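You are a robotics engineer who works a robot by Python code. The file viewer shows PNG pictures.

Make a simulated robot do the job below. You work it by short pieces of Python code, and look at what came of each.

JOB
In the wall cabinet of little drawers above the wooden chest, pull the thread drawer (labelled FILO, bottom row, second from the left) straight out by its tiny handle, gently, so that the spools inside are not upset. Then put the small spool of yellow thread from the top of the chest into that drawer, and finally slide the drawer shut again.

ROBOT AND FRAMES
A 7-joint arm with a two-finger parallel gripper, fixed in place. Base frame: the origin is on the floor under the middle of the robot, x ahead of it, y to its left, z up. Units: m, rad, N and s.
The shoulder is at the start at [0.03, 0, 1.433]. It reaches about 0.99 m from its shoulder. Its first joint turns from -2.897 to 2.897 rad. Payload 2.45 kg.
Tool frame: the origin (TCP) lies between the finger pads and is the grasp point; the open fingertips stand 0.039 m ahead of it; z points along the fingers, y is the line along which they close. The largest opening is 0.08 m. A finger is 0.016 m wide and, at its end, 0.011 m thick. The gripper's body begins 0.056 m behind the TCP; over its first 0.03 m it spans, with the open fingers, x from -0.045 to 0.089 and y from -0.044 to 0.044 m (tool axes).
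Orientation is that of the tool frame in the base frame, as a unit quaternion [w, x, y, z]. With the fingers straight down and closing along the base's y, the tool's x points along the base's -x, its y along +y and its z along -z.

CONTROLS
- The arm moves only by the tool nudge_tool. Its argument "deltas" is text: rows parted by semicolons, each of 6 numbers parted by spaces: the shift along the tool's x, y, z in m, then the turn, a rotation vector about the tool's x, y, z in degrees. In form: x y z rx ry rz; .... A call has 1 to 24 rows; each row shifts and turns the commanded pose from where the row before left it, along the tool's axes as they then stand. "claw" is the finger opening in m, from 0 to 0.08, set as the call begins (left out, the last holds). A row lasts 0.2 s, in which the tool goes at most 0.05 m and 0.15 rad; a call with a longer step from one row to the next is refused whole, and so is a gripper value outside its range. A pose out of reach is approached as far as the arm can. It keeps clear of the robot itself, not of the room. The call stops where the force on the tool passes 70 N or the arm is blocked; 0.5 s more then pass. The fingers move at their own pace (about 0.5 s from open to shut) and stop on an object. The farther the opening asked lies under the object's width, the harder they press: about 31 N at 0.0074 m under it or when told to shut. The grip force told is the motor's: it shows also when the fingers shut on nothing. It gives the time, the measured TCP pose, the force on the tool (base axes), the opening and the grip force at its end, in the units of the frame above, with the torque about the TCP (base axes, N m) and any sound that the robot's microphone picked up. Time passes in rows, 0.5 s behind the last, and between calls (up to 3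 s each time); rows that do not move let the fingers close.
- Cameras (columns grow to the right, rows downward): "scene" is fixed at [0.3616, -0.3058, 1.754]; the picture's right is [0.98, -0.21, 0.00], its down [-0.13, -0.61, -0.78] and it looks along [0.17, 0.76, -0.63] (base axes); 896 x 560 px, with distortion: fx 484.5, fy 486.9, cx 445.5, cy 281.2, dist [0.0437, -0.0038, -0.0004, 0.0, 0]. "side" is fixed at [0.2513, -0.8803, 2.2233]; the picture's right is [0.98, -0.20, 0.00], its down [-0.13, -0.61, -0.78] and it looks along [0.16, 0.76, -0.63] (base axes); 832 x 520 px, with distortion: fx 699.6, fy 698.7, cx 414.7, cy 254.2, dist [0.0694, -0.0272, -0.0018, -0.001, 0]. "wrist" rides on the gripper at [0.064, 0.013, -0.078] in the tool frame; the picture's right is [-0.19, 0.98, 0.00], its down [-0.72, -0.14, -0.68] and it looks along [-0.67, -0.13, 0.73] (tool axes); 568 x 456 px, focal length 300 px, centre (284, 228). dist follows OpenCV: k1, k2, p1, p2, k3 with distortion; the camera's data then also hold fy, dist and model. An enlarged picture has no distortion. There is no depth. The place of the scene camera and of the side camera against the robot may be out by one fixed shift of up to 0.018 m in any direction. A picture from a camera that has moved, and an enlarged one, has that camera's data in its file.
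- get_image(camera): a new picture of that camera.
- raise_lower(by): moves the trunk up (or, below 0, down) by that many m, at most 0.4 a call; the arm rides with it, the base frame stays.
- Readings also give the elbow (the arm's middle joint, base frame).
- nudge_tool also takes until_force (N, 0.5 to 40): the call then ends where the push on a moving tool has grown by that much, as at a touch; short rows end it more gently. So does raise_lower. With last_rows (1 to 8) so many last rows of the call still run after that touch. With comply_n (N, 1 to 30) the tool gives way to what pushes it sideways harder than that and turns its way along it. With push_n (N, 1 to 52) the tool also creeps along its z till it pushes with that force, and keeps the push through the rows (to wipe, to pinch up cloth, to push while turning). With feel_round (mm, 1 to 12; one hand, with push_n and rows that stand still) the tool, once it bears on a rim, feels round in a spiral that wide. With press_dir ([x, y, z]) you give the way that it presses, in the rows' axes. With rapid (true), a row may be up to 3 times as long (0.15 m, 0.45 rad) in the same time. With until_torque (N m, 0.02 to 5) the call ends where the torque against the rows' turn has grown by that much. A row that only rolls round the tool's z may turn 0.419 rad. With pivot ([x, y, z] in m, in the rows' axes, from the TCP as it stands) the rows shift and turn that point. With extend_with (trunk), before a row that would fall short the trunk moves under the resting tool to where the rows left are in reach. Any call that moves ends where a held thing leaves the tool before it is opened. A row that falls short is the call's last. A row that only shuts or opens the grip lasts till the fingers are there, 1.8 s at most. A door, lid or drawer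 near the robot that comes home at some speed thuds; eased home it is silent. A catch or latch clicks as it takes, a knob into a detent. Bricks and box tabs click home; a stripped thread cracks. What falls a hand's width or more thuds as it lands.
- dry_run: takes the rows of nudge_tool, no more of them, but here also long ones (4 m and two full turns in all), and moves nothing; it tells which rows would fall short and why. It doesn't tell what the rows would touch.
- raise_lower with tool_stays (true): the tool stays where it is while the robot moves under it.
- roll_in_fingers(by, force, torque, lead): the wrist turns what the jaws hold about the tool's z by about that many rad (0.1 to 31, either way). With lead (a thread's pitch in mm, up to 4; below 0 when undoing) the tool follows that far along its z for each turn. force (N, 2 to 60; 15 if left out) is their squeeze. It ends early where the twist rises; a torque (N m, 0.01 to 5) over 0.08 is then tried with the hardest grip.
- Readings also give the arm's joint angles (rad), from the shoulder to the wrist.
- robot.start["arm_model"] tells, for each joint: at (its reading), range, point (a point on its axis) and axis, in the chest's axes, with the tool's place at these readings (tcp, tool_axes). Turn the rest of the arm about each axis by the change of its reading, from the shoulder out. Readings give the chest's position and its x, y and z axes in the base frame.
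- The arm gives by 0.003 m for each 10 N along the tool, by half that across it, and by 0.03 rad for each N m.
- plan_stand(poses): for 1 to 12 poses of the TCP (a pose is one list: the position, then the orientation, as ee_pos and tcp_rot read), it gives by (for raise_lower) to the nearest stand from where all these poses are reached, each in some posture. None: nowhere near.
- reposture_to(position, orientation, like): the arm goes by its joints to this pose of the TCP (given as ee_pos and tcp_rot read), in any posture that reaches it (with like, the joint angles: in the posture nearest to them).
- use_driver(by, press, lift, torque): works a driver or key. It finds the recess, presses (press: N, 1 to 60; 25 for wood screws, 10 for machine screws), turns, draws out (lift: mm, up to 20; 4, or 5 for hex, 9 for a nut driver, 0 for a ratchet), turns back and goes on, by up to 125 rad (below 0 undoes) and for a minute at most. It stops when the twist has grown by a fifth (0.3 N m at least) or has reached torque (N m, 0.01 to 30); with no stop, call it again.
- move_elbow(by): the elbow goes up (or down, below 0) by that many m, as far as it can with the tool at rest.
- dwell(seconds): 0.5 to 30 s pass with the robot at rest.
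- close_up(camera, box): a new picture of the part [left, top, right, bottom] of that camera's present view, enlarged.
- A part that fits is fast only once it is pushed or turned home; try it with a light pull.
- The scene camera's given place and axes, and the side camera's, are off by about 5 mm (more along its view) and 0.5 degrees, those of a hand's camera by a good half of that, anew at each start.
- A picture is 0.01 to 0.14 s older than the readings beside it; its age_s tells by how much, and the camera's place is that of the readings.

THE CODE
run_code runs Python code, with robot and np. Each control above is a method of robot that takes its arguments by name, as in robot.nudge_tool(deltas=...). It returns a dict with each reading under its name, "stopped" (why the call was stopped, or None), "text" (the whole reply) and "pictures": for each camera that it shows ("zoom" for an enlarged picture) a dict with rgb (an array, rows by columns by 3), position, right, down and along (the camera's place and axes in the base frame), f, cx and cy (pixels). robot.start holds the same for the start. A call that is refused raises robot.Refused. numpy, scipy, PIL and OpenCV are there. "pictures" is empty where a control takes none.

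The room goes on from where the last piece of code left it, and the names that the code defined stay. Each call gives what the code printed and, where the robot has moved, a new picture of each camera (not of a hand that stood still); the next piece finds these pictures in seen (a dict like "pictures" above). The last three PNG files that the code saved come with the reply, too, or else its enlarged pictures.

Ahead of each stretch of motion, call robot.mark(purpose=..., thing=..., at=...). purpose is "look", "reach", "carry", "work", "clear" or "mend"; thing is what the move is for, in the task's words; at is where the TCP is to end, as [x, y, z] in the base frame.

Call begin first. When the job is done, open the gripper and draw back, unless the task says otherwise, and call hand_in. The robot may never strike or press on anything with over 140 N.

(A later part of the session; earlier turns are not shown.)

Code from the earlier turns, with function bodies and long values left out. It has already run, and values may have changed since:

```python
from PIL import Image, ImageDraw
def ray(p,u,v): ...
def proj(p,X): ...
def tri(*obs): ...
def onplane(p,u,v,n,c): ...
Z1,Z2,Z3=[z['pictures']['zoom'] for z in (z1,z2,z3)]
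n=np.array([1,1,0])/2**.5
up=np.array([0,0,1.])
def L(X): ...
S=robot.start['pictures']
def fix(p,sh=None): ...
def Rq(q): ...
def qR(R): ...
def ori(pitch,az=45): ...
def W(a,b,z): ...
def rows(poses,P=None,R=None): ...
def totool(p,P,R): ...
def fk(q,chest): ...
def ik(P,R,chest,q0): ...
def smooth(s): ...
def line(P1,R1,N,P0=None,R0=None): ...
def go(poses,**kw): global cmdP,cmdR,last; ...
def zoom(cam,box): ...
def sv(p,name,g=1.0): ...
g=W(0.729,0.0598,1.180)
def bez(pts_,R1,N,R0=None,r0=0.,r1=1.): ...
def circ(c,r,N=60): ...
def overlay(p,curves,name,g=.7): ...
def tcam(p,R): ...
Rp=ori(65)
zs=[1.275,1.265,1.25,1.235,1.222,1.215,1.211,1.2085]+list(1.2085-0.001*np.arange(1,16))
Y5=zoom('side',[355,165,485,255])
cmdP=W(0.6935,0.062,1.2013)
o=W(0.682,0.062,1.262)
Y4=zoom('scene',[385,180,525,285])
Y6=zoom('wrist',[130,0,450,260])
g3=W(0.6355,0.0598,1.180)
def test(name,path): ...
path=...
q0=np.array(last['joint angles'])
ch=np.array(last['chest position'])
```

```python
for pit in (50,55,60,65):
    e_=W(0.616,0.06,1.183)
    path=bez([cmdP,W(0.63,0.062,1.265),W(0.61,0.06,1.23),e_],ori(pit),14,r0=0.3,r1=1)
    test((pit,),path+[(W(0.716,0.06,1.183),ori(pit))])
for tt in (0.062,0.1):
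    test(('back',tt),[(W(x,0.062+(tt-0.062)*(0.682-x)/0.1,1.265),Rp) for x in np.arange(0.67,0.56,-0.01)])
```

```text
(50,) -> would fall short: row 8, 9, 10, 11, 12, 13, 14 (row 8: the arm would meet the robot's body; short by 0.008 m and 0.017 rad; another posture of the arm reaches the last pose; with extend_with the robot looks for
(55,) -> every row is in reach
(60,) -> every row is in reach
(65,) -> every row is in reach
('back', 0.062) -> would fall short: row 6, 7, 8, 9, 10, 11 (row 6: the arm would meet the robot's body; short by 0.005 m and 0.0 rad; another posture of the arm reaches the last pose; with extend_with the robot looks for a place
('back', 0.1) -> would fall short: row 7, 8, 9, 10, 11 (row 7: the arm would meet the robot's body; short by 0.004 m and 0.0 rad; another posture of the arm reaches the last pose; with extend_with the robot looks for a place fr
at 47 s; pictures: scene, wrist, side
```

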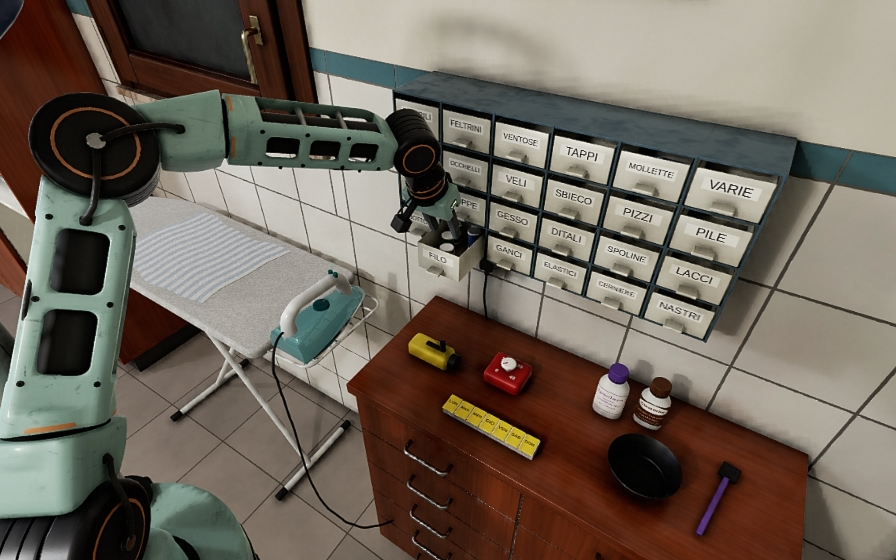

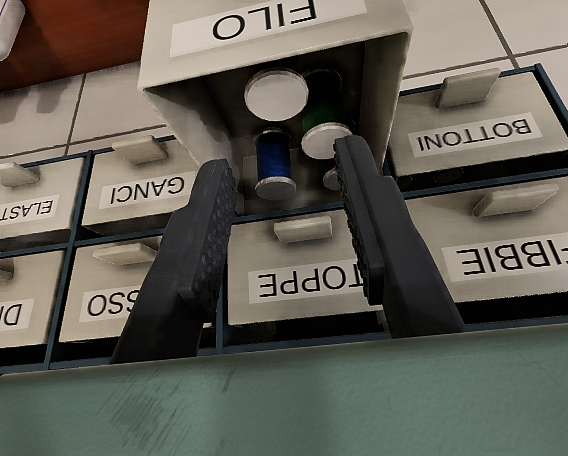

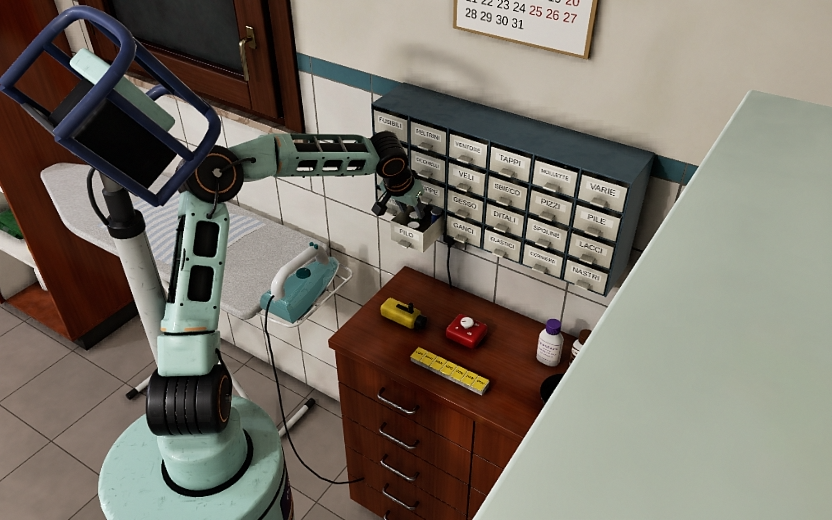

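```python
tip=np.array([-0.008,0,0.029])
def tp(nn,pit,z=1.186): R=ori(pit);return (W(nn,0.0605,z)-R@tip,R)
e_,Re=tp(0.658,56);print(L(e_))
path=bez([cmdP,W(0.635,0.062,1.268),W(0.625,0.061,1.25),e_],Re,9,r0=0.2,r1=1)
for p,R in path: print(L(p+R@tip),L(p+R@np.array([0.008,0,0.029])))
ns=[0.660,0.663,0.666,0.669,0.672,0.676,0.686,0.70,0.715,0.73,0.74,0.747,0.751,0.754,0.756]+list(0.756+0.001*np.arange(1,10))
push=[tp(x,float(np.interp(x,[0.672,0.745],[56,42]))) for x in ns]
d=robot.dry_run(deltas=rows(path+push[::2]+[push[-1]]))['text'];print(d)
if d.startswith('every'):
    robot.mark(purpose='reach',thing='thread drawer (FILO)',at=e_.tolist())
    go(path)
    sv(zoom('scene',[385,190,525,295]),'a.png',.7)
```

```text
[0.6352 0.0605 1.2056]
[0.6982 0.062  1.2395] [0.6837 0.062  1.2327]
[0.6894 0.062  1.2401] [0.6749 0.062  1.2334]
[0.6768 0.0619 1.2399] [0.6624 0.0619 1.233 ]
[0.6632 0.0616 1.2358] [0.649  0.0616 1.2284]
[0.6545 0.0612 1.2239] [0.6406 0.0612 1.2161]
[0.6534 0.0609 1.2096] [0.6397 0.0609 1.2013]
[0.6552 0.0607 1.1974] [0.6417 0.0607 1.1888]
[0.6572 0.0605 1.1891] [0.6438 0.0605 1.1802]
[0.658  0.0605 1.186 ] [0.6447 0.0605 1.1771]
every row is in reach
t: 49.6
ee_pos: [0.4925, 0.4064, 1.2088]
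tcp_rot: [0.271, -0.364, 0.884, 0.11]
ft_force: [-0.6, 0.0, -0.4]
torque: [-0.01, -0.04, 0.0]
gripper_width: 0.0392
grip_force: 0.0
joint angles: [-1.375, 0.501, -0.86, 1.869, -2.142, -0.499, 2.257]
elbow: [0.1014, 0.2087, 1.5533]
joints allow a turn about the tool's z of: [0.524, -5.76]
trunk travel left (down, up): [-0.242, 0.298]
chest position: [-0.0001, 0.0001, 1.2138]
chest axes: [[1.0, 0.0, -0.0003], [0.0, 1.0, 0.0], [0.0003, 0.0, 1.0]]
L meas [0.6356 0.0609 1.2088] cmd [0.6352 0.0605 1.2056] rot err deg [ 0.2951 -0.0204  0.1495]
at 50 s; pictures: scene, wrist, side, a.png
```

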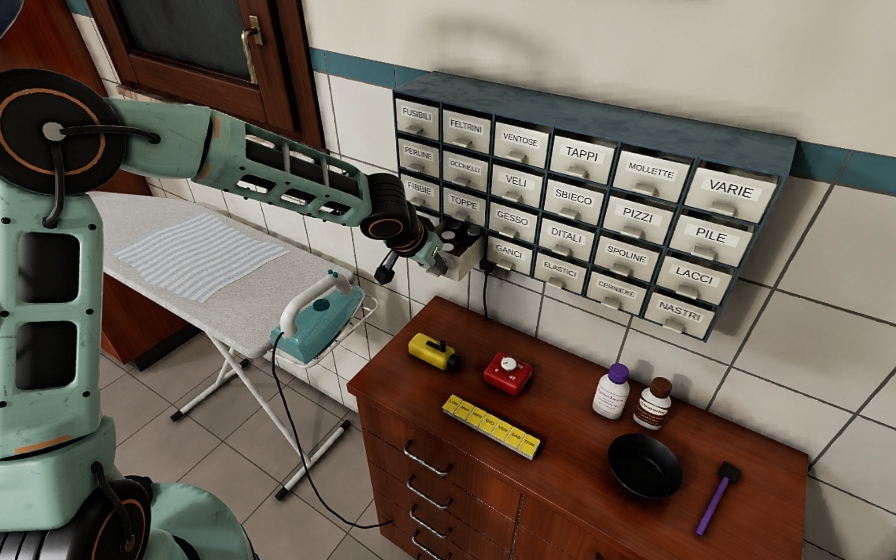

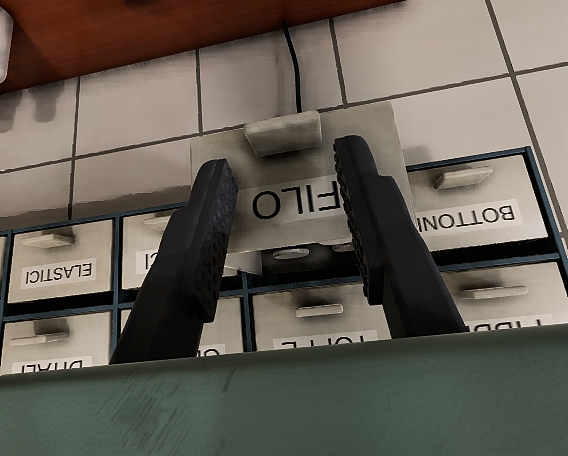

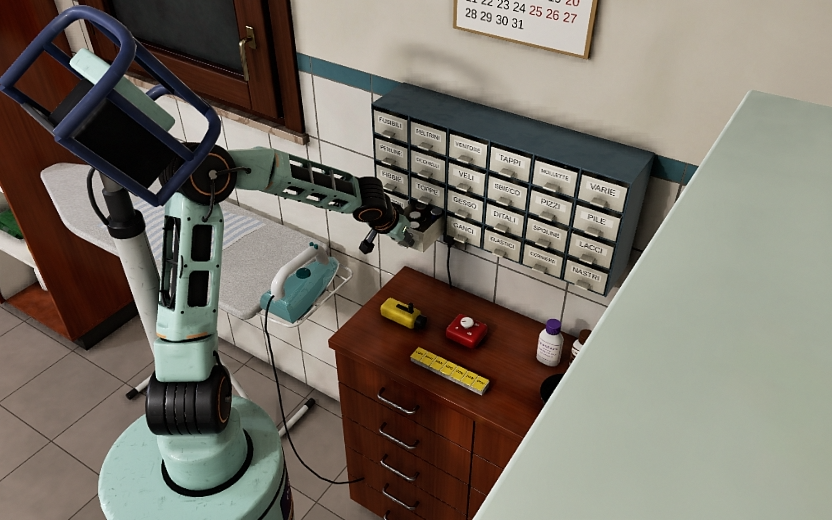

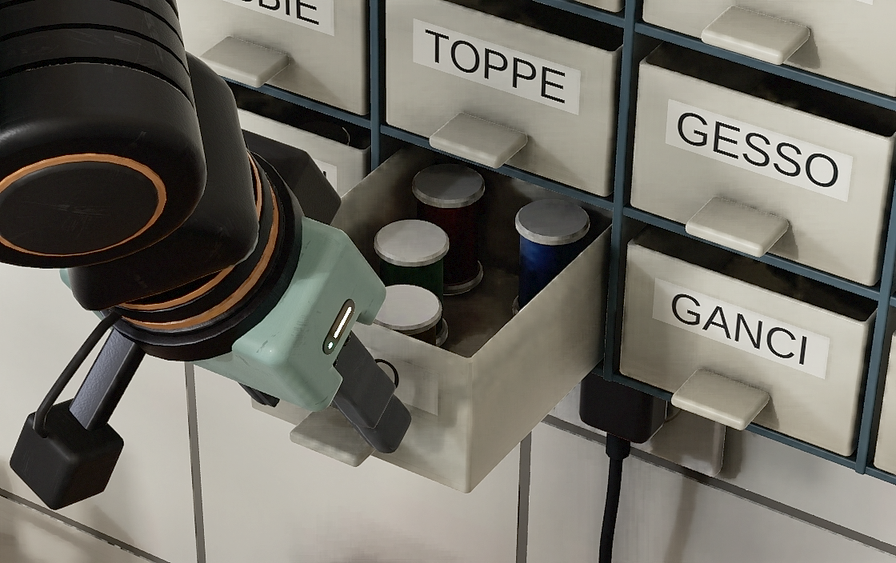

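```python
ns=[0.661,0.664,0.667,0.670,0.673,0.677,0.69,0.71,0.73,0.745,0.75,0.754,0.757]+list(0.757+0.001*np.arange(1,12))
push=[tp(x,float(np.interp(x,[0.673,0.745],[56,42]))) for x in ns]
robot.mark(purpose='work',thing='thread drawer (FILO)',at=tp(0.762,42)[0].tolist())
go(push,until_force=6)
print('tip',L(np.array(last['ee_pos'])+Rq(last['tcp_rot'])@tip))
sv(zoom('scene',[390,180,550,280]),'a.png',.8);sv(zoom('wrist',[120,60,460,330]),'b.png',.7)
```

```text
t: 56.2
ee_pos: [0.5611, 0.4775, 1.2024]
tcp_rot: [0.375, -0.349, 0.845, 0.153]
ft_force: [-1.3, -1.3, 1.6]
torque: [0.02, 0.03, 0.05]
gripper_width: 0.039
grip_force: 0.0
joint angles: [-1.126, 0.613, -0.564, 1.686, -1.709, -0.307, 1.861]
elbow: [0.159, 0.2272, 1.5239]
joints allow a turn about the tool's z of: [1.047, -5.76]
trunk travel left (down, up): [-0.242, 0.298]
chest position: [-0.0003, 0.0001, 1.2138]
chest axes: [[1.0, 0.0, -0.0001], [0.0, 1.0, 0.0], [0.0001, 0.0, 1.0]]
stopped in row 22: the force on the tool changed by as much as was asked; the commanded pose now lies on the row's line, as far along as the tool got
L meas [0.7344 0.0591 1.2024] cmd [0.7344 0.0591 1.2024] rot err deg [0. 0. 0.]
tip [0.7613 0.0592 1.1888]
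at 56 s; pictures: scene, wrist, side, a.png, b.png
```

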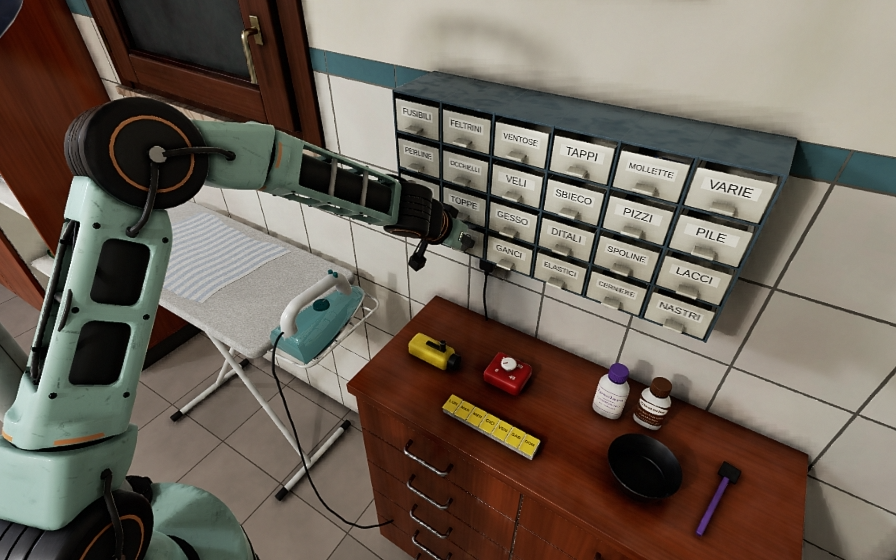

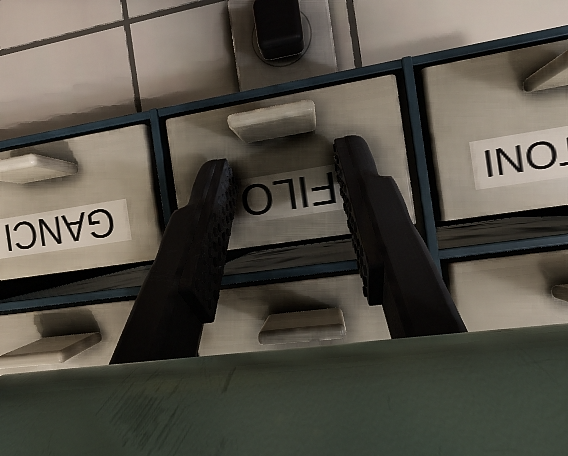

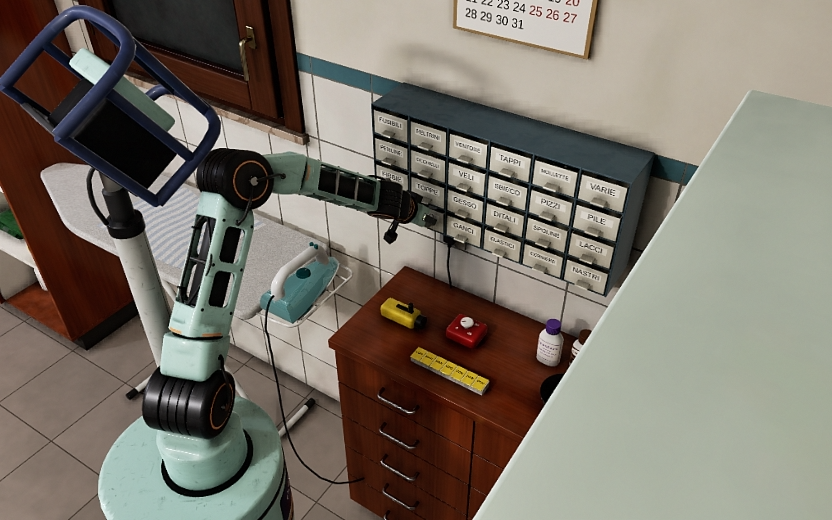

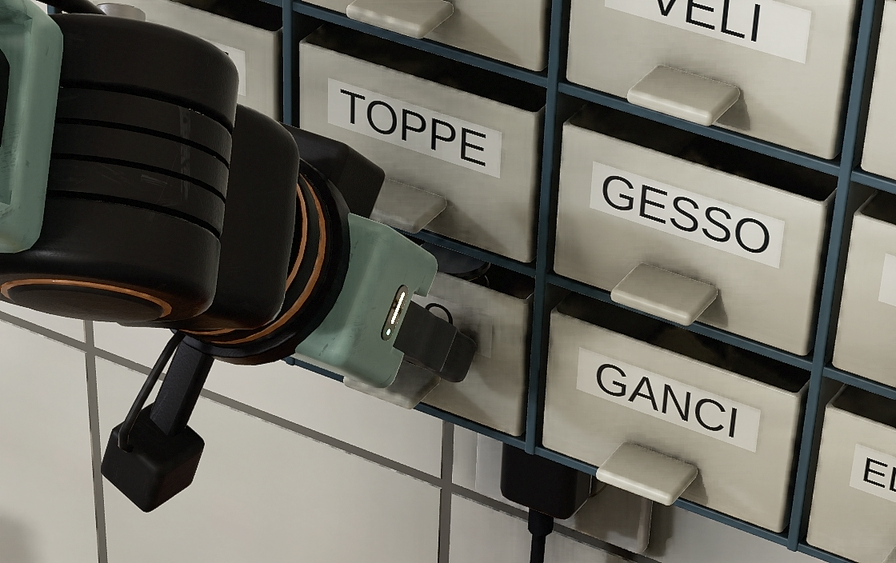

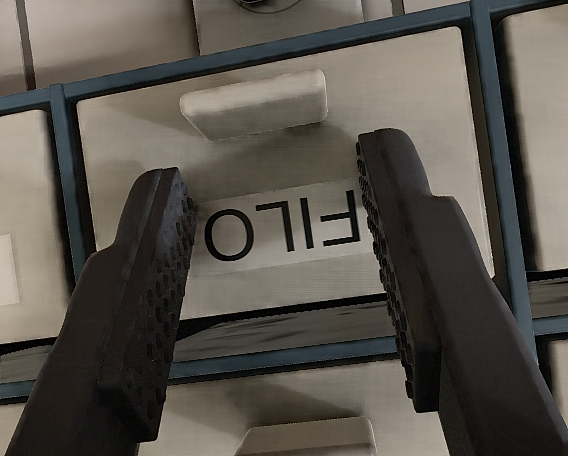

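```python
cmdR=ori(42)
a_=cmdP-0.022*n+0.006*up;f_=W(0.645,0.06,1.215)
p1=line(a_,cmdR,3);p2=line(f_,ori(55),7,a_,cmdR)
d=robot.dry_run(deltas=rows(p1+p2))['text'];print(d)
if d.startswith('every'):
    robot.mark(purpose='clear',thing='thread drawer (FILO)',at=f_.tolist())
    go(p1);go(p2,claw=0.08)
    E=zoom('scene',[390,180,550,280]);sv(E,'a.png',.6)
    Image.fromarray(np.clip(np.abs(E['rgb'].astype(int)-Z1['rgb'])*3,0,255).astype(np.uint8)).save('b.png')
    sc=robot.get_image(camera='scene')['pictures']['scene']
    Image.fromarray(np.clip(np.abs(sc['rgb'].astype(int)-S['scene']['rgb'])*3,0,255).astype(np.uint8)).save('c.png')
```

```text
every row is in reach
t: 57.6
ee_pos: [0.547, 0.4617, 1.2081]
tcp_rot: [0.375, -0.349, 0.845, 0.152]
ft_force: [-0.3, -0.3, 0.2]
torque: [-0.02, -0.01, 0.0]
gripper_width: 0.0393
grip_force: 0.0
joint angles: [-1.127, 0.555, -0.55, 1.758, -1.67, -0.283, 1.794]
elbow: [0.1511, 0.21, 1.5404]
joints allow a turn about the tool's z of: [1.222, -5.76]
trunk travel left (down, up): [-0.242, 0.298]
chest position: [-0.0002, 0.0003, 1.2138]
chest axes: [[1.0, 0.0, -0.0002], [0.0, 1.0, -0.0002], [0.0002, 0.0002, 1.0]]
L meas [0.7133 0.0603 1.2081] cmd [0.7124 0.0591 1.2084] rot err deg [ 0.3657  0.2535 -0.0457]
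t: 59.4
ee_pos: [0.4994, 0.4145, 1.2151]
tcp_rot: [0.279, -0.365, 0.881, 0.115]
ft_force: [0.3, -0.4, 0.3]
torque: [-0.03, 0.0, -0.05]
gripper_width: 0.0801
grip_force: 0.0
joint angles: [-1.356, 0.504, -0.843, 1.84, -2.142, -0.499, 2.258]
elbow: [0.1048, 0.2075, 1.5568]
joints allow a turn about the tool's z of: [0.524, -5.76]
trunk travel left (down, up): [-0.242, 0.298]
chest position: [-0.0002, 0.0003, 1.2138]
chest axes: [[1.0, 0.0, -0.0002], [0.0, 1.0, -0.0002], [0.0002, 0.0002, 1.0]]
L meas [0.6462 0.06   1.2151] cmd [0.645 0.06  1.215] rot err deg [ 0.0546 -0.1198 -0.0259]
at 59 s; pictures: scene, wrist, side, a.png, b.png, c.png
```

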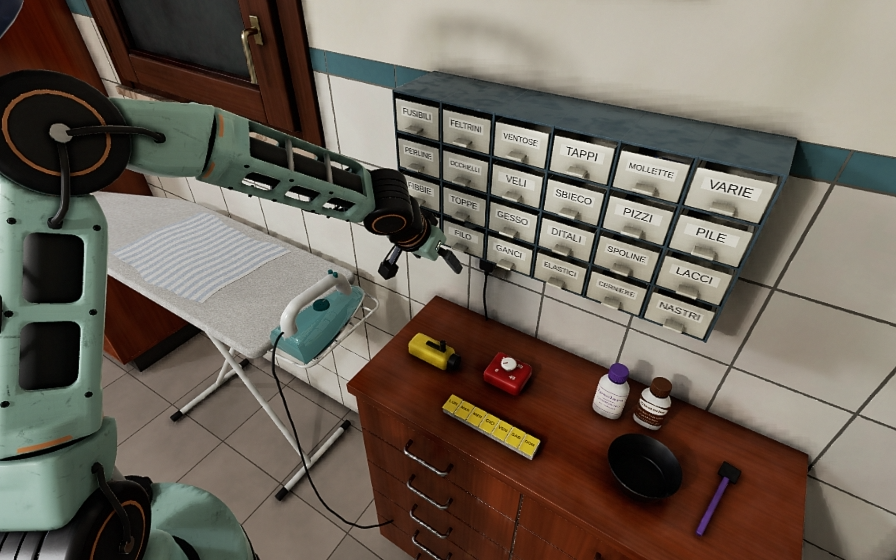

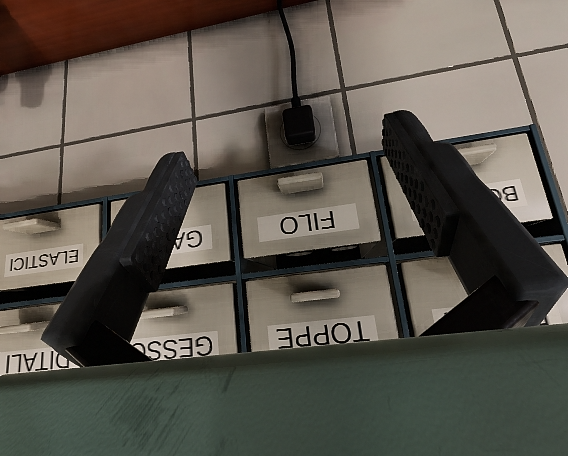

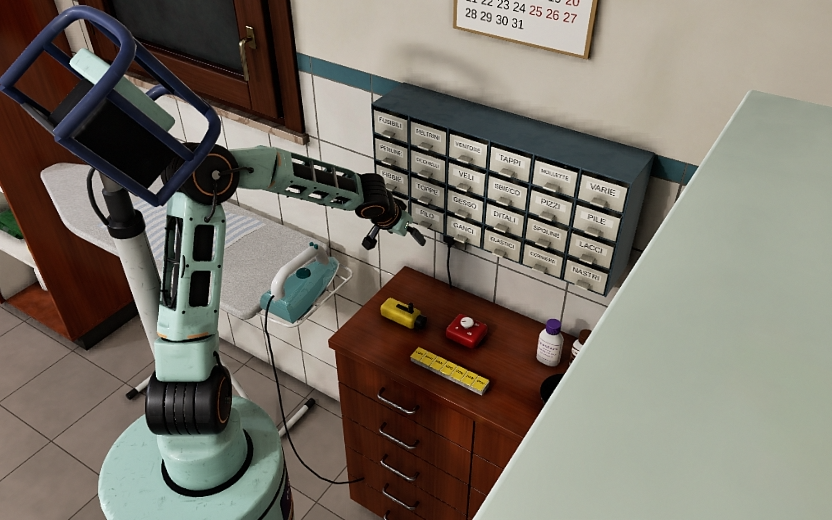

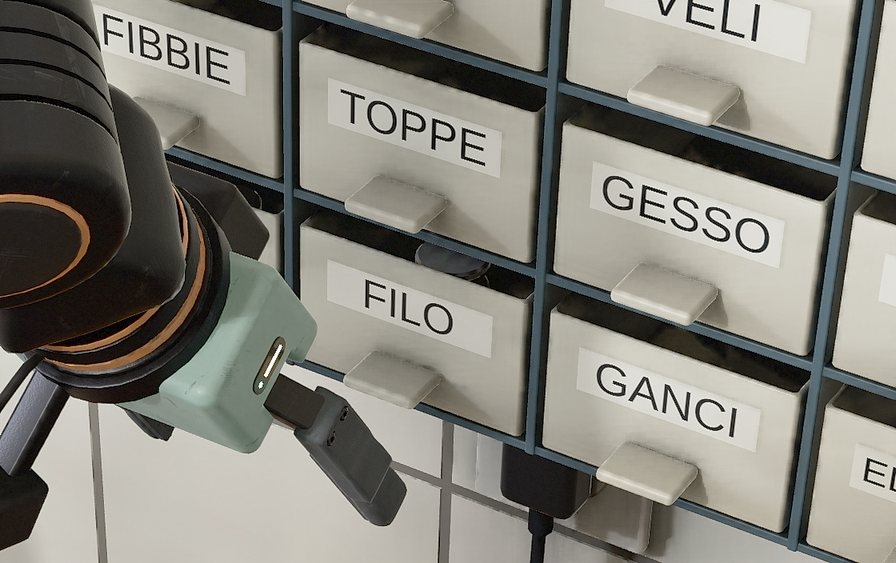

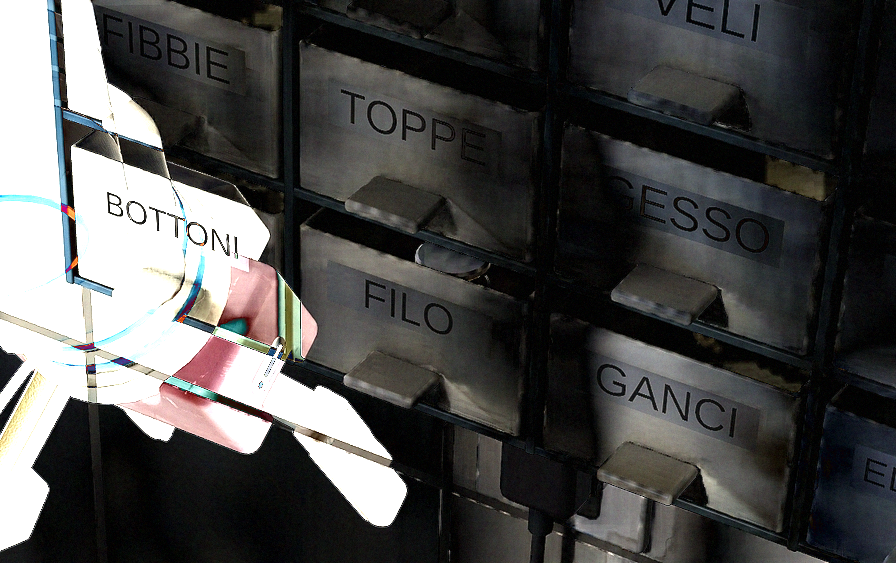

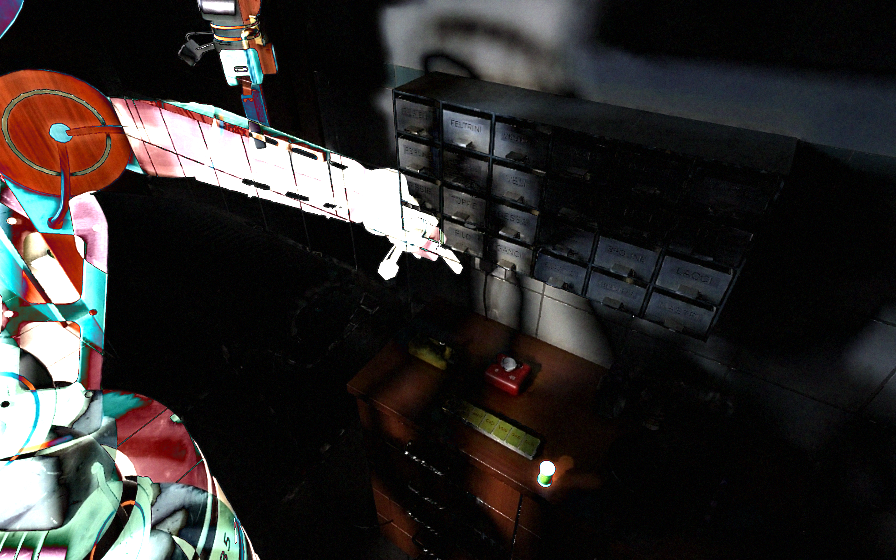

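```python
Zf=zoom('wrist',[235,205,395,305]);sv(Zf,'a.png',.45)
```

```text
at 59 s; pictures: a.png
```

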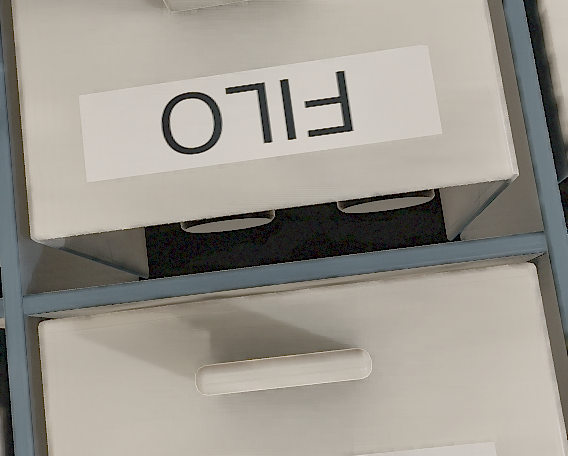

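Request:
hand_in()

```text
Handed in.
```

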